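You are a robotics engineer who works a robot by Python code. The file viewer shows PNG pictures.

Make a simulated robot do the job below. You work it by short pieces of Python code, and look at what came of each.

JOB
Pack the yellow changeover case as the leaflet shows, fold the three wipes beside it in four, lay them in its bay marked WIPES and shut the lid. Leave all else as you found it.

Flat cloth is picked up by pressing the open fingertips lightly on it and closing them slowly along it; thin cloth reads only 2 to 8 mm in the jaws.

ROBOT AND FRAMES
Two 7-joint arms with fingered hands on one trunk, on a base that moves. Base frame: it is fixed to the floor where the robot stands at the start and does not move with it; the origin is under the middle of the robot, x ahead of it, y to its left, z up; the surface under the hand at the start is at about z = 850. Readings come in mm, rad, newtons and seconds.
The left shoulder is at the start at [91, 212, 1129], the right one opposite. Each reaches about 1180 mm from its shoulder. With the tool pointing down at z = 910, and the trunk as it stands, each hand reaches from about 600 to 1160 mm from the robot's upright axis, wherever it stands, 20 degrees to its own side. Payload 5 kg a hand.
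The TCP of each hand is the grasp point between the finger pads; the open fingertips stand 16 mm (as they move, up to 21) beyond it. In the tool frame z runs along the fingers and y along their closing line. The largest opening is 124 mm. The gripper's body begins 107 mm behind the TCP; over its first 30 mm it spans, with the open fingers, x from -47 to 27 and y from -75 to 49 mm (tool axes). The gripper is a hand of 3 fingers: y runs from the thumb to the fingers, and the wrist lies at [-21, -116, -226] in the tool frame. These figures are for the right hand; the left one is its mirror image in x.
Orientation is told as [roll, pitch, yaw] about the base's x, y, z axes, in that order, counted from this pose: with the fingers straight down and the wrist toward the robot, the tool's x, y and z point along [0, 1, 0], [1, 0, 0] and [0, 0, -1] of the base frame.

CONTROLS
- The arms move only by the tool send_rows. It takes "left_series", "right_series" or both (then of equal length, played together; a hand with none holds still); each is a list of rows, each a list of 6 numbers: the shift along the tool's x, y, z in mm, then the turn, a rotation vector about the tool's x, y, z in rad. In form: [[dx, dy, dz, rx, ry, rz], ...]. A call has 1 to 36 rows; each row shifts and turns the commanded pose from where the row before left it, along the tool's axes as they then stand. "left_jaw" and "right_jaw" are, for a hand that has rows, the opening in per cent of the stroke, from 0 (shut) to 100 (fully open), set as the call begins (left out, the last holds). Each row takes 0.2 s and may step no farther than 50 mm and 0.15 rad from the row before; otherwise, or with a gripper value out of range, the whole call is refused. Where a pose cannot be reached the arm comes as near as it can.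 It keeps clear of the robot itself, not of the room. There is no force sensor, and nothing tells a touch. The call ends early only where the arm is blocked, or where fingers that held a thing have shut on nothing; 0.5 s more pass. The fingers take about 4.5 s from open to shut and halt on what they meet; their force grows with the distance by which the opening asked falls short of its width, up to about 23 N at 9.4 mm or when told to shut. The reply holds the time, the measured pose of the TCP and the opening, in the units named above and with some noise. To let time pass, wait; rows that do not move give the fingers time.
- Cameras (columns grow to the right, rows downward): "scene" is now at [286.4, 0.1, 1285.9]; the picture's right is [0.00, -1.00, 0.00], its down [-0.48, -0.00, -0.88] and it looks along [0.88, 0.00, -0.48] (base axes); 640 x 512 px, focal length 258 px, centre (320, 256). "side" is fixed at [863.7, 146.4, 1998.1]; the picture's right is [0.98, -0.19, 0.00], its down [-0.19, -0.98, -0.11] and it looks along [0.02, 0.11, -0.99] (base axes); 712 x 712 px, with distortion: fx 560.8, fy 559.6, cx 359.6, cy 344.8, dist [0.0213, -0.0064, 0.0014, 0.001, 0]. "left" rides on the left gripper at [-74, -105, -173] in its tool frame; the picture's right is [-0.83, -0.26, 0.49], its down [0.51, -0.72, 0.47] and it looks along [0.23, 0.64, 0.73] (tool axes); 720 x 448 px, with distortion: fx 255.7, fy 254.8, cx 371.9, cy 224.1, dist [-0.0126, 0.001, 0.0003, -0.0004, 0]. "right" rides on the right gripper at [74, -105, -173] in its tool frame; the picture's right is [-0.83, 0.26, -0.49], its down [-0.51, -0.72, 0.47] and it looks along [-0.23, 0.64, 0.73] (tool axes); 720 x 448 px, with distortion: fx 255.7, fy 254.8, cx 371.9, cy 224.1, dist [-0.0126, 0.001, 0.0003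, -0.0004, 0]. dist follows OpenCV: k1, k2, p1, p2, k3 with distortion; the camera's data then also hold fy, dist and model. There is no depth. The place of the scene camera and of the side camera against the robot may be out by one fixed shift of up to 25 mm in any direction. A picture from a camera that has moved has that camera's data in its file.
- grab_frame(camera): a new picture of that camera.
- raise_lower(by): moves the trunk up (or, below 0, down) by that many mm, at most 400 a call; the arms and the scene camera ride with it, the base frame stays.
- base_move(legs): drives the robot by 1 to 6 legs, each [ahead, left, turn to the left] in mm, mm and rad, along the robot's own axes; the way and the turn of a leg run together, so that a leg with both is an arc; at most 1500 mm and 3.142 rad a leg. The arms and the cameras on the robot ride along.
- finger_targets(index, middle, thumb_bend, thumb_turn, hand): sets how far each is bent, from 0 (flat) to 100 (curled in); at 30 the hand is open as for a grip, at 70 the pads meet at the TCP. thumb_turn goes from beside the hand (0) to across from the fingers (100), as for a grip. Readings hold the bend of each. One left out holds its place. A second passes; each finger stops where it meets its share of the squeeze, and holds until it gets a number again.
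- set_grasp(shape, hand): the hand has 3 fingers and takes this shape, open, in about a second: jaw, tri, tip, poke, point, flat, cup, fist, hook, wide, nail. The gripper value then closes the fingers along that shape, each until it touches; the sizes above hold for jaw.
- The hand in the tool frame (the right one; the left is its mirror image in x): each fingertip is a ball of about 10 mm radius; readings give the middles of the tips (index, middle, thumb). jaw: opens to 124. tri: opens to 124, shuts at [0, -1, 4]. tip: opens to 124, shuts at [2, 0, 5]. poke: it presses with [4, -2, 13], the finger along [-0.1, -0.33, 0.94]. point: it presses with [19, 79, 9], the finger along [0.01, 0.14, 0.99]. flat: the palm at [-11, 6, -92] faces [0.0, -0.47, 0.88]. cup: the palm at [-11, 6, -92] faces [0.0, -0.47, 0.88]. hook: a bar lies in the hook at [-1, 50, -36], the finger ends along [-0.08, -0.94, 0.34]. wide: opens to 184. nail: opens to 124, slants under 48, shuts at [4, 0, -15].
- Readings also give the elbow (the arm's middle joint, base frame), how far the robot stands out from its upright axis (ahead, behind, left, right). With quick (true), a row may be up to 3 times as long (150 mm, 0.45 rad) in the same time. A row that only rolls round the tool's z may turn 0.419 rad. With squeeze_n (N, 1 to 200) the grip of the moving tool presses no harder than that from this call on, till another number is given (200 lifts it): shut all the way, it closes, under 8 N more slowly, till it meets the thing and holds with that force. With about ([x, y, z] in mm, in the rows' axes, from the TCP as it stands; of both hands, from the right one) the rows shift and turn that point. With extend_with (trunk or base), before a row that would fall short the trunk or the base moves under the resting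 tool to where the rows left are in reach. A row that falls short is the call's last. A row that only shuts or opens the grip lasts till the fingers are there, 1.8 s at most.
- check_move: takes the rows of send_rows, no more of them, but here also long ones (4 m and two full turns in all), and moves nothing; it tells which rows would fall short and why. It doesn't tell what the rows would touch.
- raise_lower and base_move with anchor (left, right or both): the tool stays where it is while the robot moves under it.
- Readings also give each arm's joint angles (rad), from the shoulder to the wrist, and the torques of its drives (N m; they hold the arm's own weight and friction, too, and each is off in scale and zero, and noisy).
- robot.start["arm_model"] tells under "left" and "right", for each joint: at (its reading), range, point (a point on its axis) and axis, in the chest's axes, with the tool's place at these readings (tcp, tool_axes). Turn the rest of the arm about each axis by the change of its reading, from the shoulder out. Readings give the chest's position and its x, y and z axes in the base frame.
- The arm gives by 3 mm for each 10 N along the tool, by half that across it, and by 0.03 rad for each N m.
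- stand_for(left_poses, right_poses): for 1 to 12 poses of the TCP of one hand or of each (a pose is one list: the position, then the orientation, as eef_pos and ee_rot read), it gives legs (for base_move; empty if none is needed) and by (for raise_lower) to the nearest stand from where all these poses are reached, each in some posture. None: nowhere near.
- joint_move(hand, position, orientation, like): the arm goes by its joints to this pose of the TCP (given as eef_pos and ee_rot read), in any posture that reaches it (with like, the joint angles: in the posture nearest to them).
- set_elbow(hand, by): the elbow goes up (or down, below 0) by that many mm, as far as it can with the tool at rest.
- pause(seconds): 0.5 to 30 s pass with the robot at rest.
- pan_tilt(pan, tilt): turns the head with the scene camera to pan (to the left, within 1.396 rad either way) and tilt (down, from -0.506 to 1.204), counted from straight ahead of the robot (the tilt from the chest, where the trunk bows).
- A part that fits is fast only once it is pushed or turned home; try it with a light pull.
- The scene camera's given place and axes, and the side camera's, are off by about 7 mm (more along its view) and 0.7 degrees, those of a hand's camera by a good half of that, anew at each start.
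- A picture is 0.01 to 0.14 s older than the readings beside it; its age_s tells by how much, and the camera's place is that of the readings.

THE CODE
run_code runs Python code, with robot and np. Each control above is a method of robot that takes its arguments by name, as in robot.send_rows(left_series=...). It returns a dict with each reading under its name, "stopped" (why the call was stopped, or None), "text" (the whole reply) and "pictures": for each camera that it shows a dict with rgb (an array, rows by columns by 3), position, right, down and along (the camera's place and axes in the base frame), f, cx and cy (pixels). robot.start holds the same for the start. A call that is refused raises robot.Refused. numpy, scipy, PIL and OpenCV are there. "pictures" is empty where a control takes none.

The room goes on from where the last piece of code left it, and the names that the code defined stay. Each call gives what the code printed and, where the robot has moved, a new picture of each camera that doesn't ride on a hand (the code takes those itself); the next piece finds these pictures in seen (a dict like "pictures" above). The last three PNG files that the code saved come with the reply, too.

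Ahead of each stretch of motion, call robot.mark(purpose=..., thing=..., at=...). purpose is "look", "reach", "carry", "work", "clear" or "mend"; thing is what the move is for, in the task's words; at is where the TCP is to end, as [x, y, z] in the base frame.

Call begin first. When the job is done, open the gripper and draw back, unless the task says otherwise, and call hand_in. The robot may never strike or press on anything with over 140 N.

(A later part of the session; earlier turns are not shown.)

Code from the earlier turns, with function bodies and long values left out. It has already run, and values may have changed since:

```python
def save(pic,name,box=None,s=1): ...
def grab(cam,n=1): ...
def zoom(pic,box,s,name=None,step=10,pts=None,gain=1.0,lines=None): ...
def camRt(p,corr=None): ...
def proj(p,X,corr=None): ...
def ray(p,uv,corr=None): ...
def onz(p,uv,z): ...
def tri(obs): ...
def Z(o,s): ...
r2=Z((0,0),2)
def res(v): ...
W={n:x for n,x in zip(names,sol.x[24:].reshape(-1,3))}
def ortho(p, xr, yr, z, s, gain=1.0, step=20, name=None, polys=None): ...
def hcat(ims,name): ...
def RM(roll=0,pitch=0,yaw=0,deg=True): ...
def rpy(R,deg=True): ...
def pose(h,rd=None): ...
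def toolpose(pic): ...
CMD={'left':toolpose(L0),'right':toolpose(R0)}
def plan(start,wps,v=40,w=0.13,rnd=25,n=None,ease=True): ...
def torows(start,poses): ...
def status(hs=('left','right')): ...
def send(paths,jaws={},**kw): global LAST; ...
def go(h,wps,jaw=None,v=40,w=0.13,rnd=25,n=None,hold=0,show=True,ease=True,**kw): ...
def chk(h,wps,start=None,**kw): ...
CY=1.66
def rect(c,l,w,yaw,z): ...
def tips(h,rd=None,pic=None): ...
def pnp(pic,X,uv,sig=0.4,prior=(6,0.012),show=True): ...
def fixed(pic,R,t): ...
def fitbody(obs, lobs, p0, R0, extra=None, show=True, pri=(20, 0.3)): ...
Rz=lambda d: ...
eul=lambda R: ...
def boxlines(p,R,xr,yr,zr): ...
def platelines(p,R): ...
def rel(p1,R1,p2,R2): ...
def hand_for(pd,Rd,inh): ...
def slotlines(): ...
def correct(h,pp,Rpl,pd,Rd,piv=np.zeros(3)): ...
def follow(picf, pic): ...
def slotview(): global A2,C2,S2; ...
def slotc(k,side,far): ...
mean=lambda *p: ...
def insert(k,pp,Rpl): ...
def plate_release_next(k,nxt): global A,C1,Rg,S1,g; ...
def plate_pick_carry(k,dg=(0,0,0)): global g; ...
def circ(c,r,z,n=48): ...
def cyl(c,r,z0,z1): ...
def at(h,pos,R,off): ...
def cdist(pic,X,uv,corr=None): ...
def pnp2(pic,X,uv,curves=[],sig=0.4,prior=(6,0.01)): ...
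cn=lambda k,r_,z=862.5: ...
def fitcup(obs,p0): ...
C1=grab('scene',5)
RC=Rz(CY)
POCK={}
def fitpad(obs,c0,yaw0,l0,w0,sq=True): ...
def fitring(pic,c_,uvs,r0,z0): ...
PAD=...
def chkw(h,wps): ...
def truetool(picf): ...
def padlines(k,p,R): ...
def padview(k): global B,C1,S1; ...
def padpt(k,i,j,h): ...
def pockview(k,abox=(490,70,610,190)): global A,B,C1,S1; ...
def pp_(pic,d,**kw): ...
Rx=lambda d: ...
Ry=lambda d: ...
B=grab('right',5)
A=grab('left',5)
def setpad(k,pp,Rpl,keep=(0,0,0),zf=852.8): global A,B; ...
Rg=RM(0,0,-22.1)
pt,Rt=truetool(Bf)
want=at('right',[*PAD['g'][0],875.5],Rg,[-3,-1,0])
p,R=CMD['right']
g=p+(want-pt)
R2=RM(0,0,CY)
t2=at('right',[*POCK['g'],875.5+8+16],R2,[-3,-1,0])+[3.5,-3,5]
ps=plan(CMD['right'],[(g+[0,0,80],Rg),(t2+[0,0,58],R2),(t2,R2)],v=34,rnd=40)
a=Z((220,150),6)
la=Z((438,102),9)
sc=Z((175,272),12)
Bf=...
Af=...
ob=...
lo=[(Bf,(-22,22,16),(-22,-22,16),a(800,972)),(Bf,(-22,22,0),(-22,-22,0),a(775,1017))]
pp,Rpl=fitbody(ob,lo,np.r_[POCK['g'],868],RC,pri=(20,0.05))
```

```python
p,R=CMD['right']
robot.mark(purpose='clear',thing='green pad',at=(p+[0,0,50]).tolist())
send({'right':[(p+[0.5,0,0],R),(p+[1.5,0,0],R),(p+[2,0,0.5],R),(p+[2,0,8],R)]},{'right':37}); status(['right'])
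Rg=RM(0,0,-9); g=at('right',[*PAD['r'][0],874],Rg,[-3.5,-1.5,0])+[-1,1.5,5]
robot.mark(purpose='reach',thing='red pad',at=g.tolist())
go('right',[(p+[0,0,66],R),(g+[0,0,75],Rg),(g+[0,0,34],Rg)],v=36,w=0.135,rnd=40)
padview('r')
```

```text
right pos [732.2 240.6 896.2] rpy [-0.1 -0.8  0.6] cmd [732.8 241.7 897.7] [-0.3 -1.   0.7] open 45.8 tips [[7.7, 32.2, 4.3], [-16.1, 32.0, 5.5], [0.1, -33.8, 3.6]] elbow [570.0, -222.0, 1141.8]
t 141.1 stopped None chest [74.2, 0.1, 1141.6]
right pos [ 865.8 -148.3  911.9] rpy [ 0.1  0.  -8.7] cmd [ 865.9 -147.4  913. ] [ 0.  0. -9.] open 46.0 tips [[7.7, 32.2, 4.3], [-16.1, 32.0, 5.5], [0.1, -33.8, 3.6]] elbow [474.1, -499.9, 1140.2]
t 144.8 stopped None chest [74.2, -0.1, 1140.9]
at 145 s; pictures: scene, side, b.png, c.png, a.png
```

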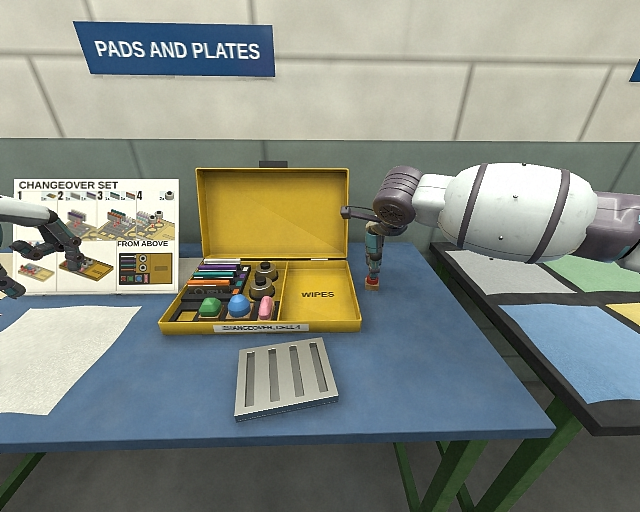

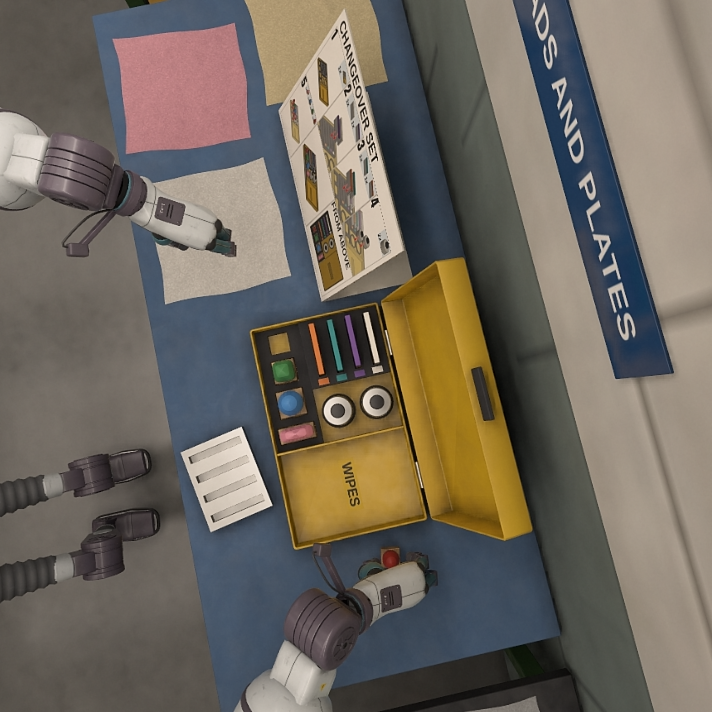

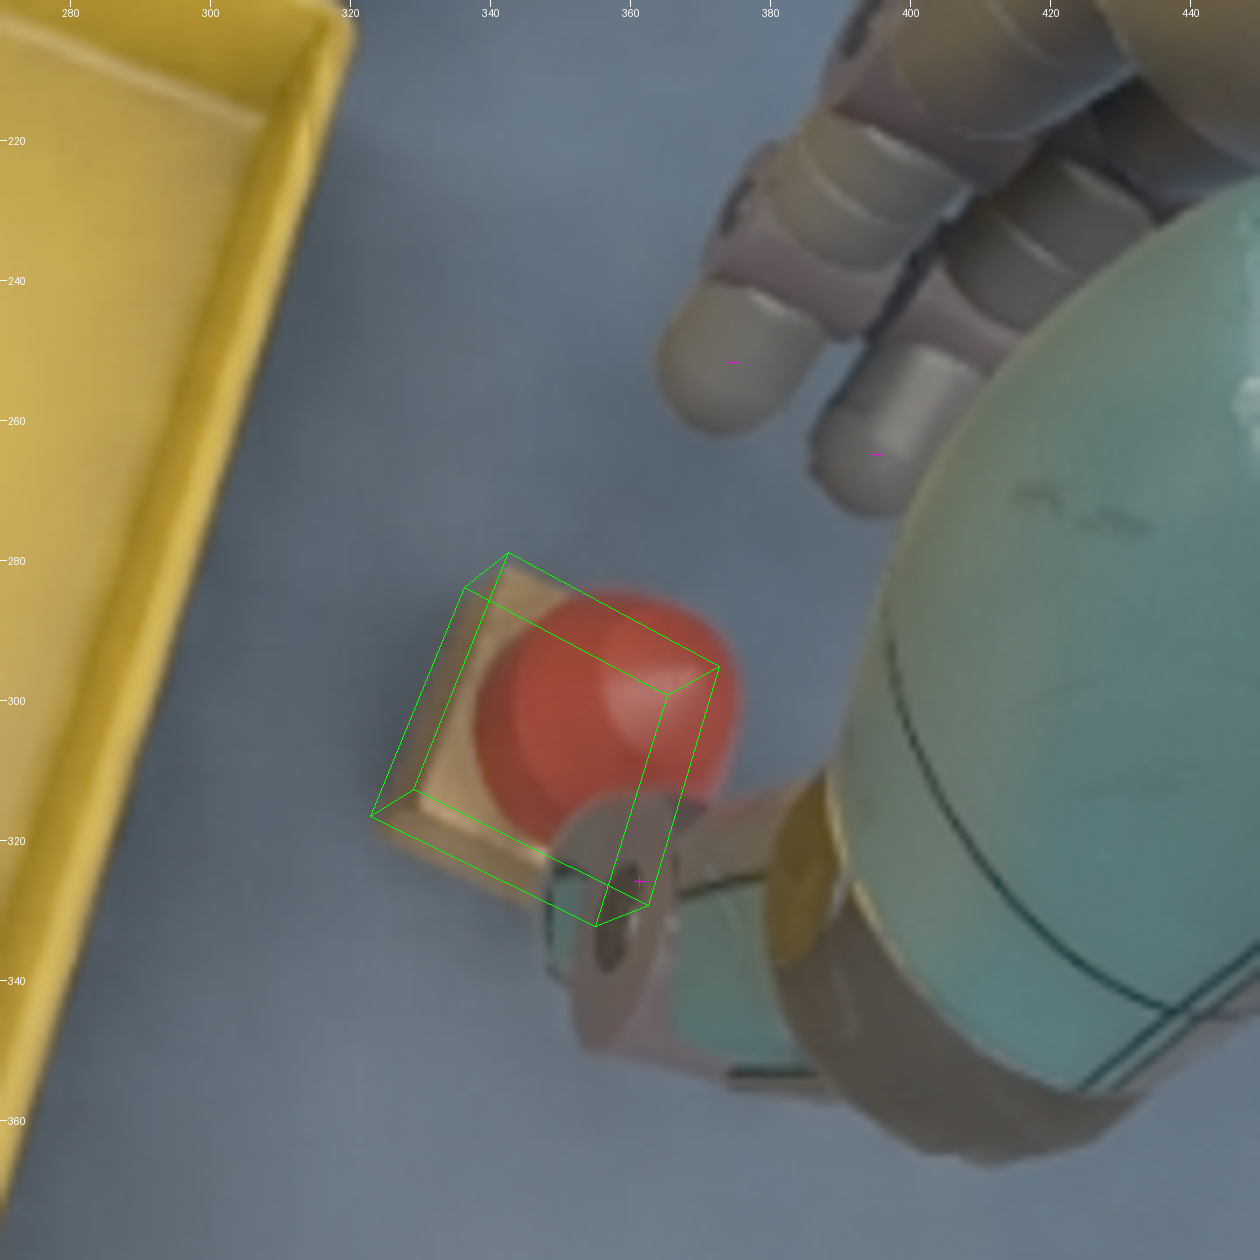

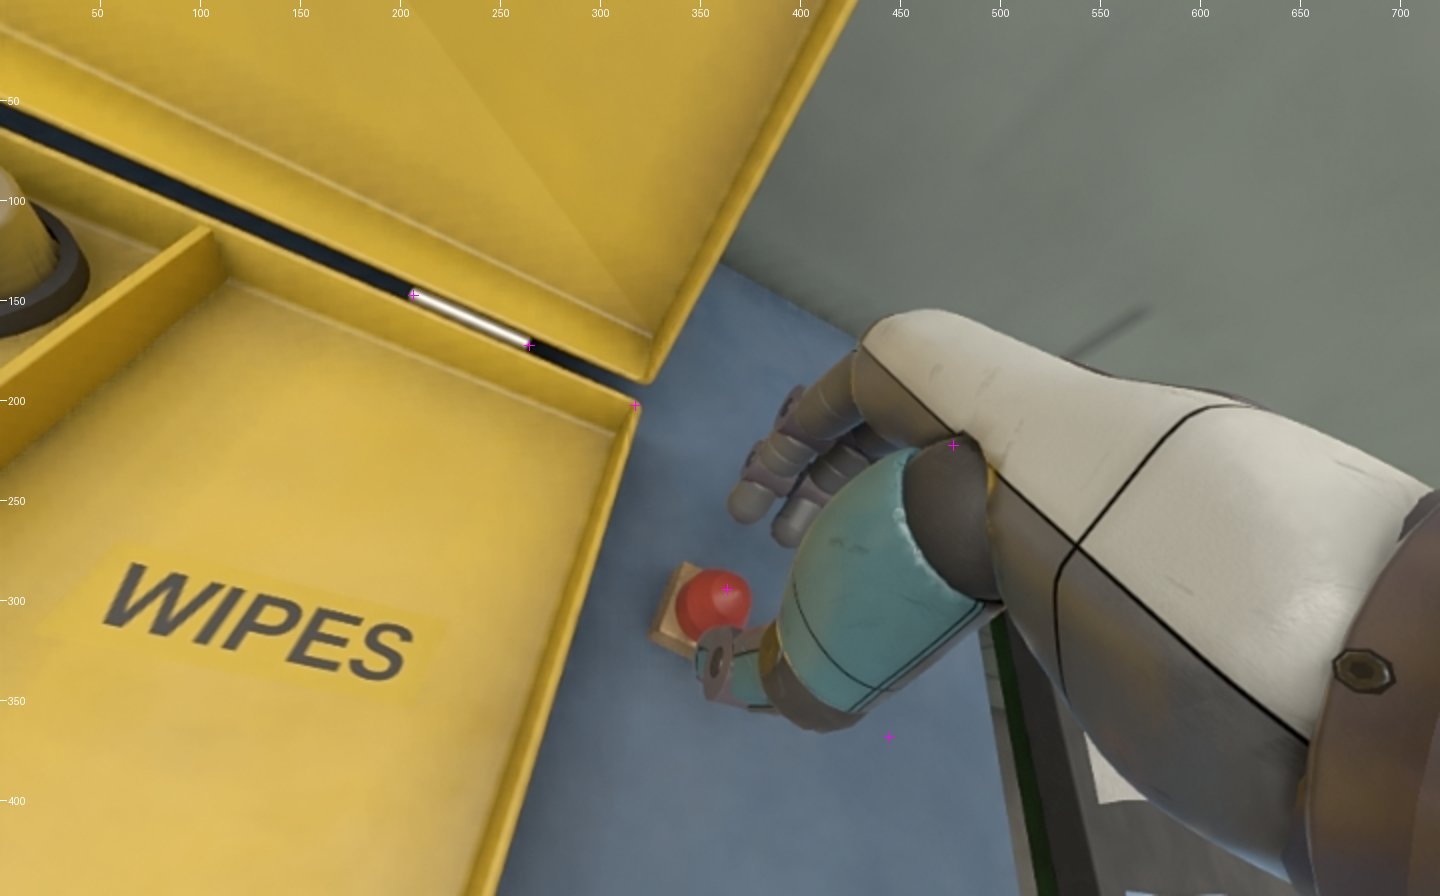

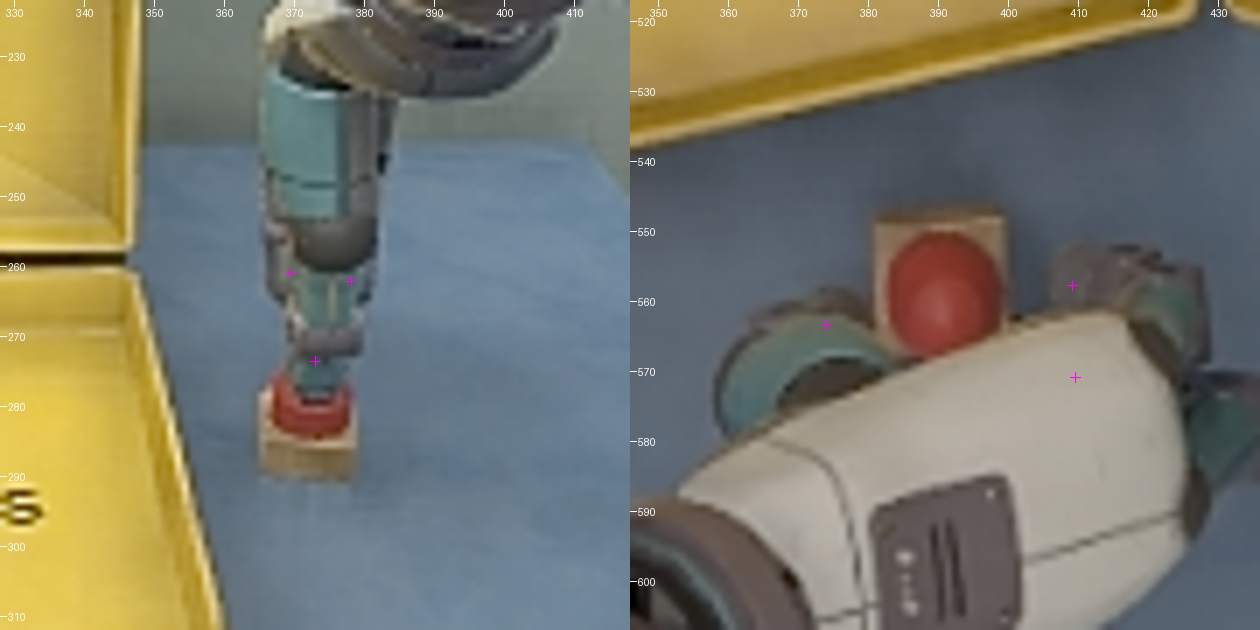

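```python
a=Z((270,200),7)
Bf=pnp2(B,[padpt('r',1,1,1),padpt('r',-1,1,1),padpt('r',-1,1,0),W['BR'],W['h2a'],W['h2b'],[938.9,92,879.3]],
 [a(509,562),a(419,805),a(372,832),r2(636,405),r2(411,292),r2(529,344),r2(208,230)])
pt,Rt=truetool(Bf); print(pt-toolpose(B)[0],rpy(Rt),pt)
want=at('right',[*PAD['r'][0],874],Rg,[-3,-1.5,0]); p,R=CMD['right']; g=p+(want-pt); print(g)
g[2]=np.clip(g[2],877,880.5)
go('right',[(g+[0,0,20],Rg),(g,Rg)],v=12,rnd=10)
go('right',[(g,Rg)],jaw=0,n=1,squeeze_n=8)
robot.mark(purpose='carry',thing='red pad',at=[*POCK['r'],888])
R2=RM(0,0,0.8)
t2=at('right',[*POCK['r'],874+8+16],R2,[-3,-1.5,0])+[3,-6,5]
ps=plan(CMD['right'],[(g+[0,0,80],Rg),(t2+[0,0,60],R2),(t2,R2)],v=34,rnd=40)
send({'right':[(g+[0,0,4],Rg)]+ps}); status(['right'])
pockview('r')
zoom(B,(260,170,480,400),6,'b.png',20,gain=1.6)
```

```text
pnp err [0.7 0.5 0.1 0.3 0.8 0.4 0.4] [] cam shift [ 2.5 -2.9 -3.7] rot [ 0.4 -0.   0.4]
[ 3.1 -0.9 -4.1] [ 0.5 -0.  -8.1] [ 868.9 -149.2  907.5]
[ 863.9 -147.5  879.5]
right pos [ 863.2 -148.5  877.8] rpy [ 0.1  0.  -8.7] cmd [ 863.9 -147.5  879.5] [ 0.  0. -9.] open 46.0 tips [[7.7, 32.2, 4.3], [-16.1, 32.0, 5.5], [0.1, -33.8, 3.6]] elbow [473.0, -501.1, 1127.1]
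t 146.1 stopped None chest [74.2, -0.0, 1140.9]
right pos [ 863.4 -148.4  879.3] rpy [ 0.1 -0.1 -8.7] cmd [ 863.9 -147.5  879.5] [ 0.  0. -9.] open 26.4 tips [[7.8, 20.6, 4.9], [-15.8, 22.3, 4.9], [0.5, -24.8, 2.9]] elbow [473.0, -501.1, 1127.1]
t 147.6 stopped None chest [74.0, -0.0, 1140.9]
right pos [728.9 298.  903.3] rpy [ 0.  -0.1  1.1] cmd [730.  299.2 903. ] [0.  0.  0.8] open 23.3 tips [[9.1, 21.3, 5.3], [-16.2, 20.6, 4.9], [1.1, -23.6, 3.8]] elbow [567.8, -166.0, 1149.0]
t 153.0 stopped None chest [74.2, -0.0, 1141.2]
scene origin 149 273 left origin 412 131
at 153 s; pictures: scene, side, a.png, c.png, b.png
```

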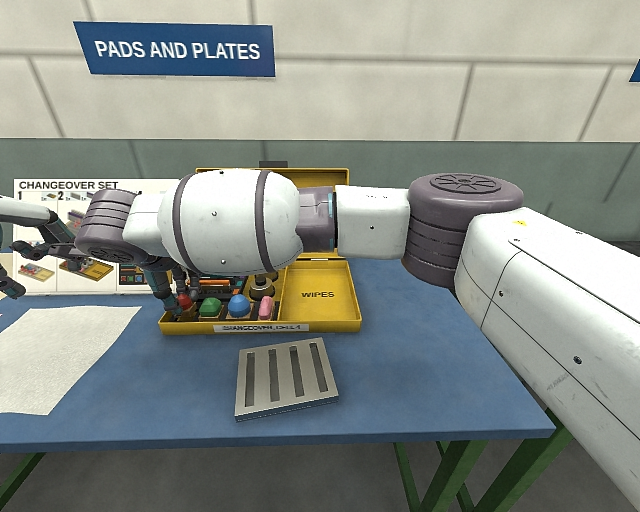

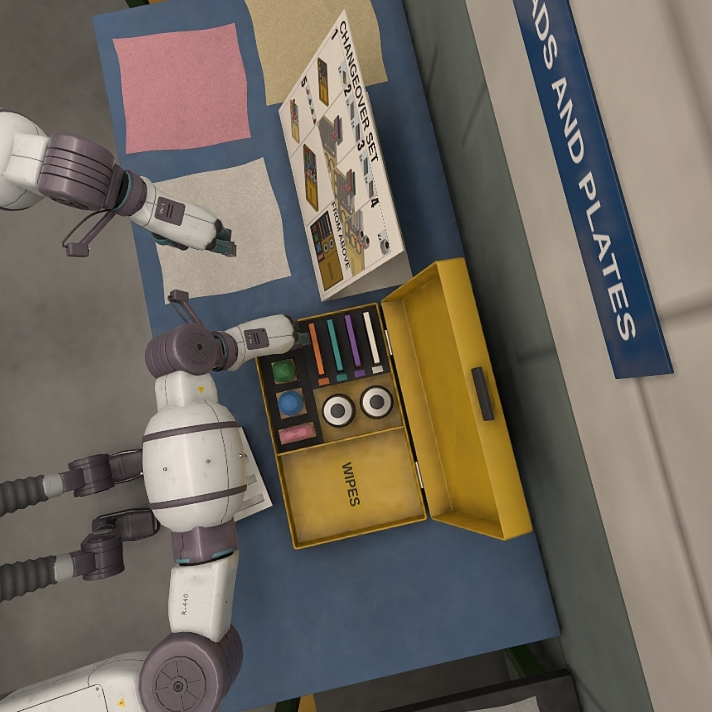

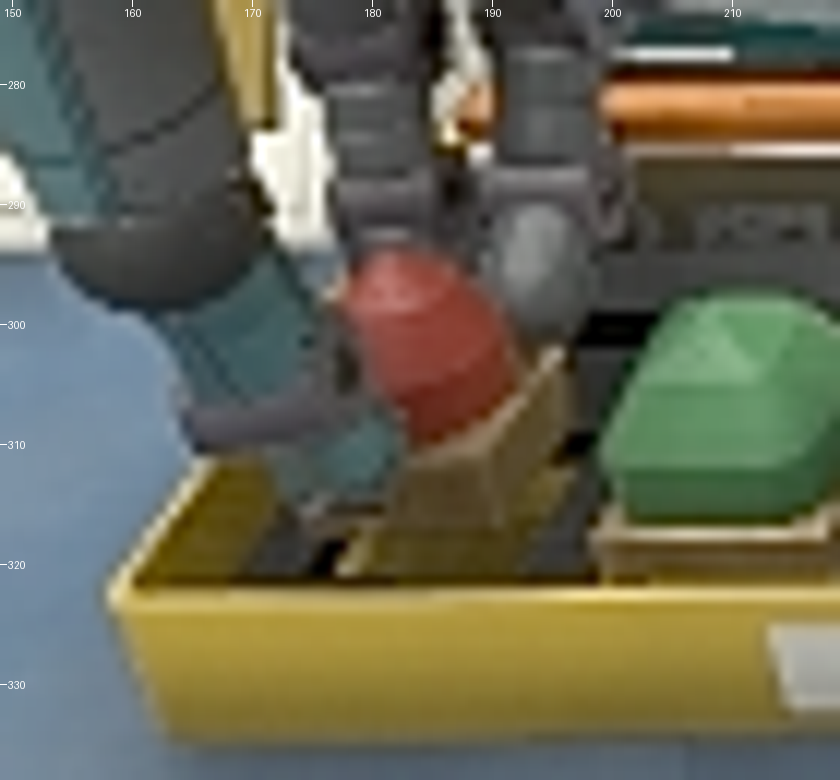

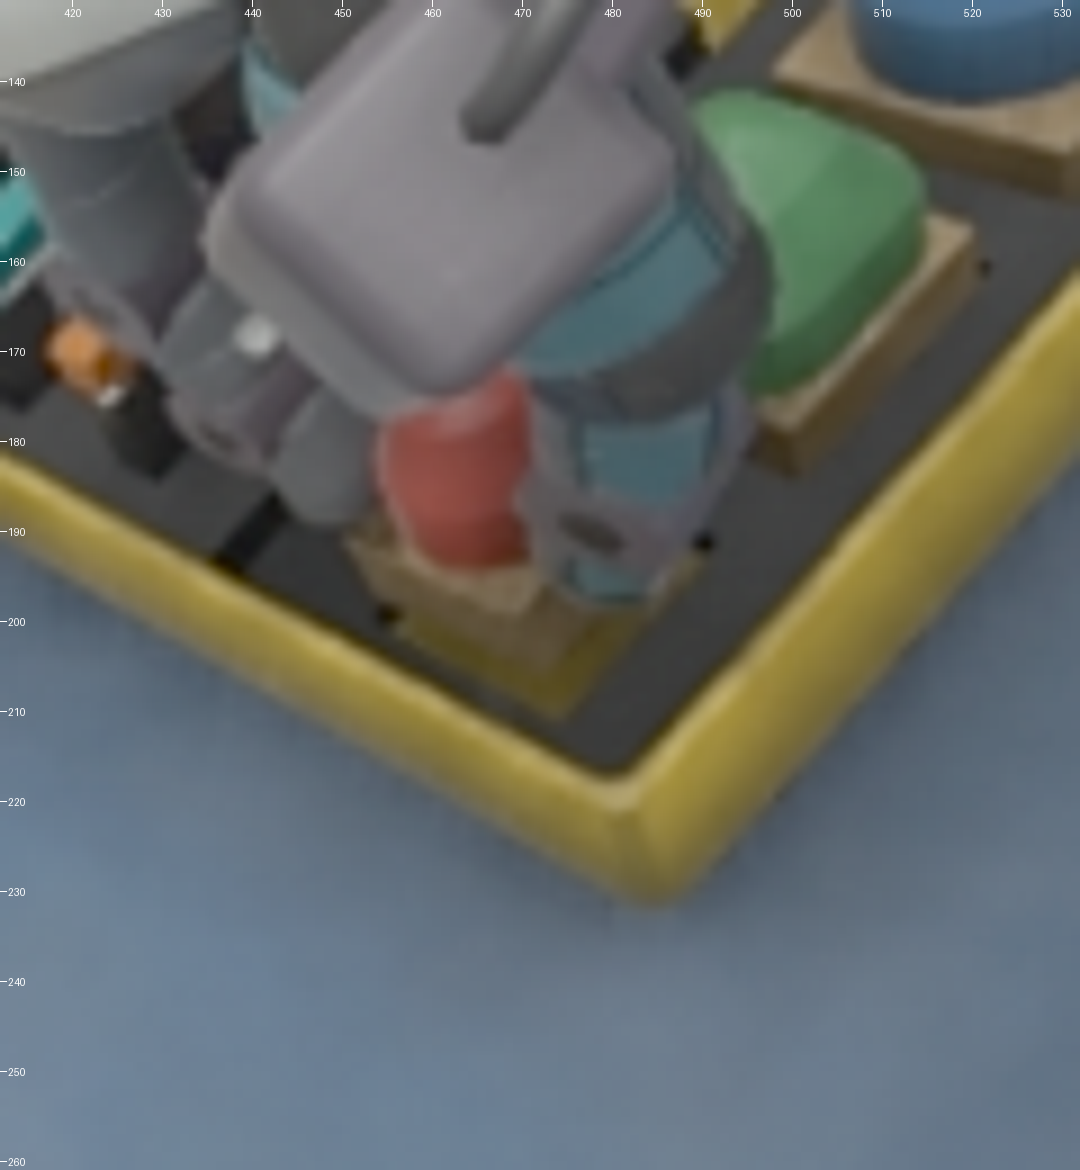

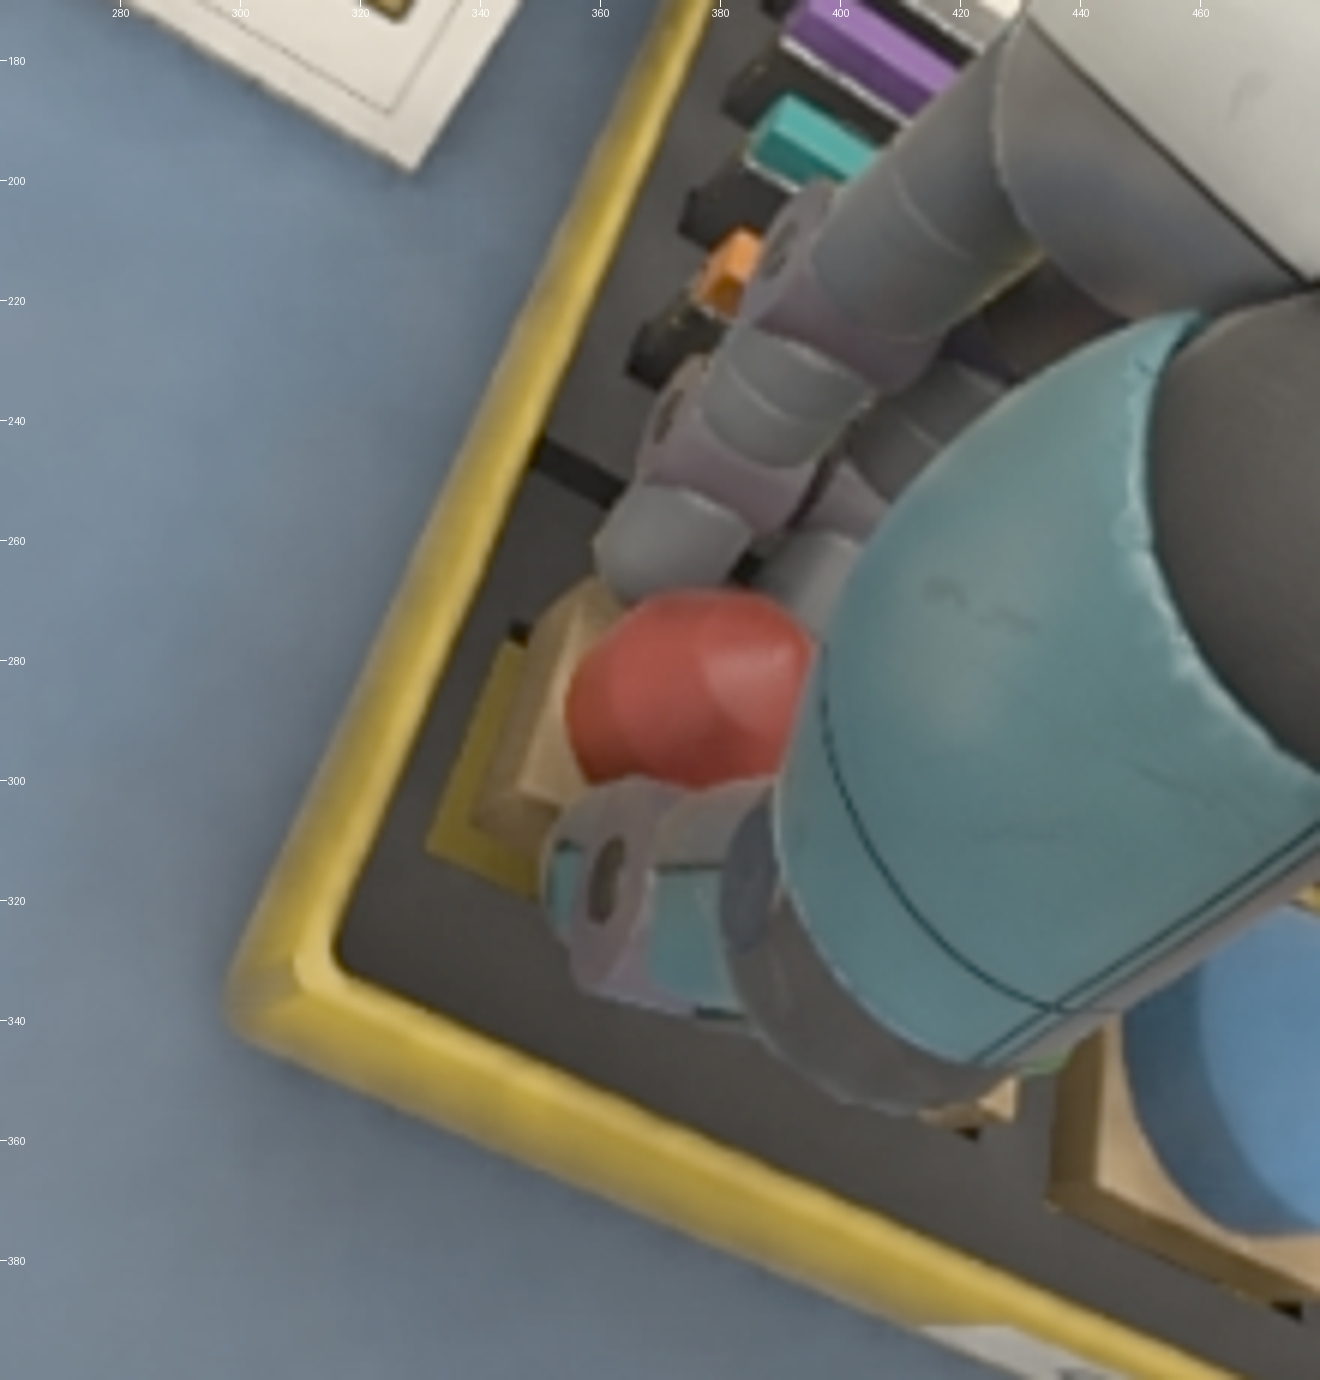

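```python
a=Z((260,170),6);la=Z((412,131),9);sc=Z((149,273),12)
W['tFL']=slotc('teal',1,-1);W['uFL']=slotc('purple',1,-1)
Bf=pp_(B,{'rFL':a(424,850),'rBL':a(513,618),'gFR':a(977,1141),'FL':a(317,978),'oFL':a(626,371),'tFL':a(678,230),'uFL':a(722,106),'bFR':a(1301,1322),'bFL':a(1043,1201)})
Af=pp_(A,{'rBL':la(373,617),'rFR':la(718,541),'rFL':la(558,722),'gFR':la(995,266),'FL':la(617,793),'oFL':la(158,481),'tFL':la(20,412)})
ob=[(Bf,(-18,18,16),a(521,790)),(Bf,(-18,18,0),a(471,825)),(Bf,(18,18,16),a(588,580)),(Bf,(18,18,0),a(531,622)),(Af,(18,18,16),la(343,541)),(Af,(18,18,0),la(376,600)),(Af,(-18,18,0),la(541,678)),(Af,(-18,18,16),la(518,617)),
(C1,(-18,-18,16),sc(481,459)),(C1,(-18,-18,0),sc(500,530)),(C1,(18,-18,16),sc(562,345))]
lo=[(Bf,(-18,18,16),(-18,-18,16),a(562,808)),(Bf,(-18,18,0),(-18,-18,0),a(540,860))]
pp,Rpl=fitbody(ob,lo,np.r_[POCK['r'],868],RC,pri=(20,0.05))
print(pp,eul(RC.T@Rpl),POCK['r'])
hcat([zoom(Bf,(315,245,410,335),7,None,20,gain=1.6,lines=[proj(Bf,x) for x in boxlines(pp,Rpl,(-18,18),(-18,18),(0,16))+[rect(POCK['r'],40,40,CY,858.9)]]),
zoom(Af,(435,160,505,225),10,None,20,gain=1.8,lines=[proj(Af,x) for x in boxlines(pp,Rpl,(-18,18),(-18,18),(0,16))+[rect(POCK['r'],40,40,CY,858.9)]])],'a.png')
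```

```text
pnp err [0.4 0.2 0.2 0.3 0.1 0.2 0.2 0.2 0.2] [] cam shift [-0.1  9.4 -3.8] rot [-0.3  0.6 -0.2]
pnp err [0.7 0.5 0.1 0.2 0.3 0.2 0.4] [] cam shift [-5.1 -0.1 -2.1] rot [ 0.1 -0.  -0. ]
res [-0.  -0.1 -0.3  0.6 -0.7 -0.6  0.7 -0.1 -0.2 -0.1 -0.2 -0.3  0.2 -0.4 -0.6 -0.2  0.3 -0.   0.   0.   0.2  0.5 -0.2 -0.4  0.   0.  -0.   0.   0.8  0.1]
[725.6 302.2 866.7] [0.2 6.1 0.4] [725.6 302.2]
at 153 s; pictures: a.png
```

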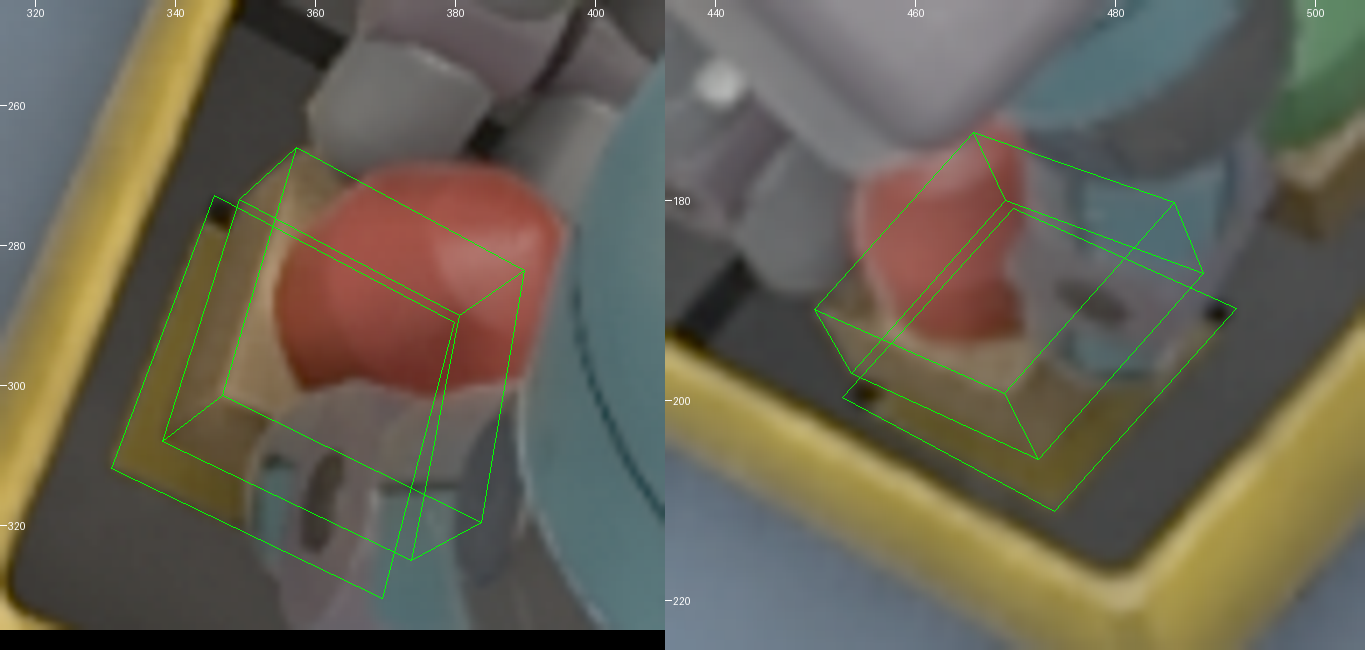

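```python
setpad('r',pp,Rpl,keep=(0,1.5,0),zf=853.2)
```

```text
right pos [725.6 297.7 888.9] rpy [ 0.  -4.6  0.6] cmd [727.  299.1 889.7] [-0.1 -4.6  0.4] open 23.3 tips [[9.1, 21.3, 5.3], [-16.2, 20.6, 4.9], [1.1, -23.6, 3.8]] elbow [568.0, -166.0, 1142.0]
t 156.3 stopped None chest [74.1, -0.0, 1141.2]
[725.1 302.2 852.2] [ 0.1  1.6 -0.1]
at 156 s; pictures: scene, side, b.png
```

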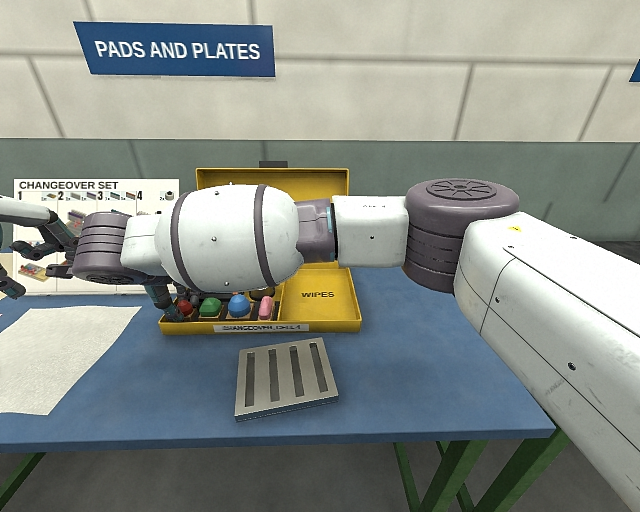

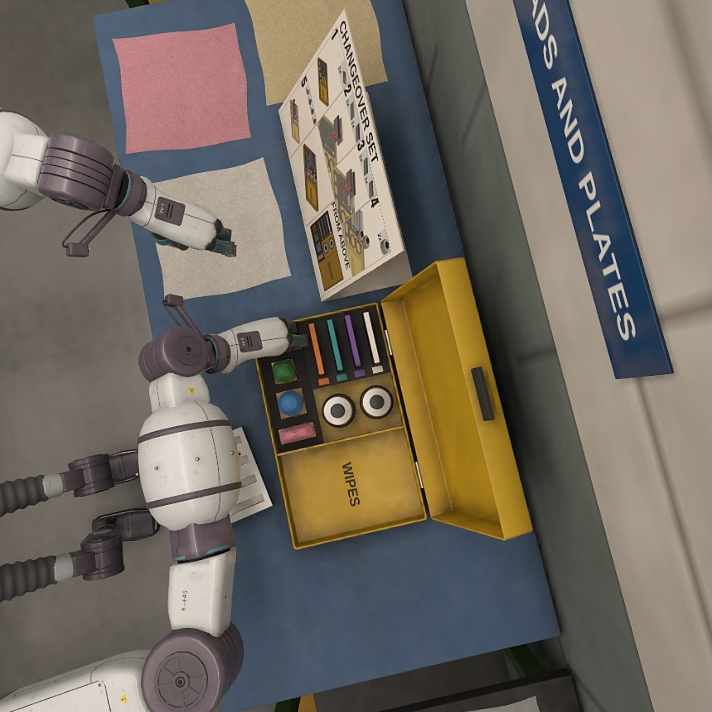

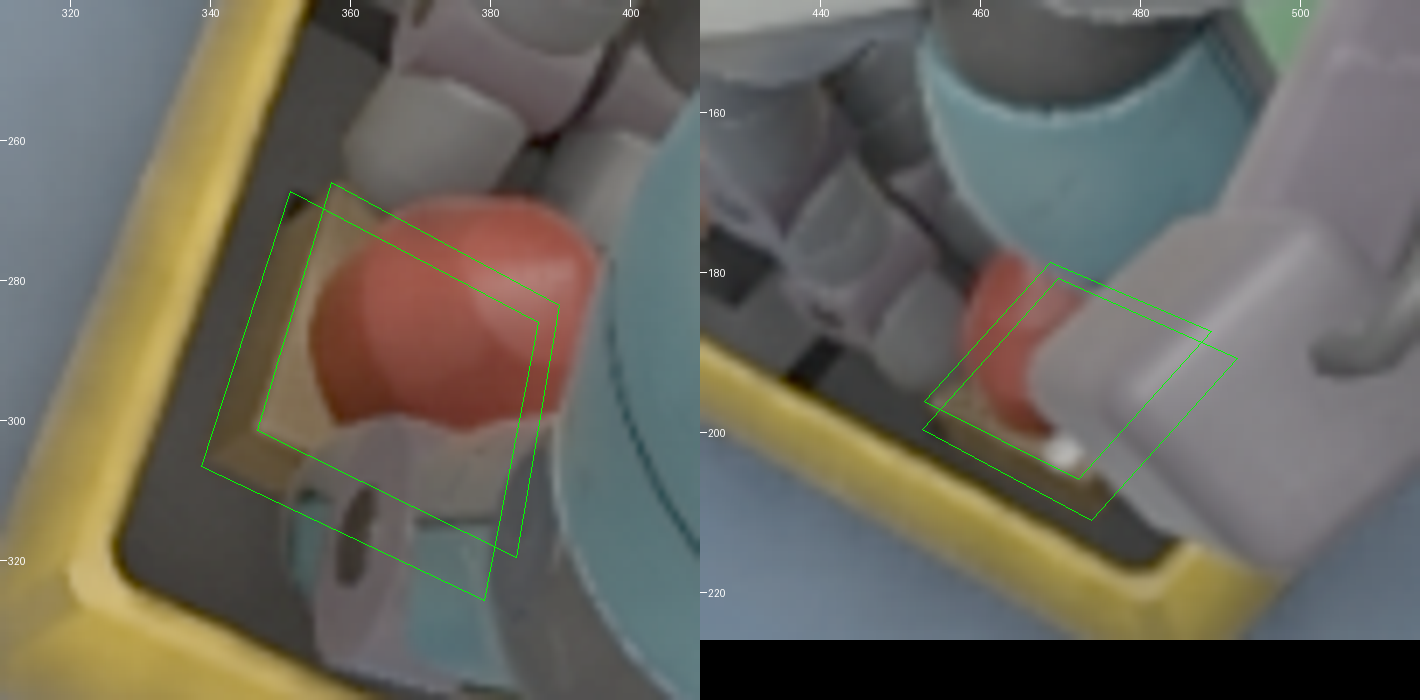

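```python
p,R=CMD['right']
robot.mark(purpose='clear',thing='red pad',at=[680,200,1000])
send({'right':[(p+[0.5,0,0],R),(p+[1,0,0],R),(p+[1.5,0,0.5],R),(p+[1.5,0,8],R)]},{'right':31})
go('right',[(p+[0,0,60],R),([700,-40,1000],RM(0,0,30))],v=34,rnd=40)
S1=grab('side',6);A=grab('left',5);B=grab('right',5);C1=grab('scene',5)
ortho(S1,(660,960),(-110,360),865,3,gain=1.4,step=50,name='a.png')
ortho(S1,(440,1150),(380,1130),846,1.8,gain=1.2,step=50,name='b.png')
zoom(A,(0,0,720,448),2,'c.png',50,gain=1.1)
```

```text
right pos [699.1 -41.  999.1] rpy [-0.1  0.  30.2] cmd [ 700.  -40. 1000.] [ 0.  0. 30.] open 37.8 tips [[9.3, 28.8, 5.8], [-15.9, 28.5, 5.4], [0.3, -29.7, 4.1]] elbow [448.9, -526.9, 1173.9]
t 161.8 stopped None chest [74.7, -0.0, 1138.8]
at 162 s; pictures: scene, side, a.png, b.png, c.png
```

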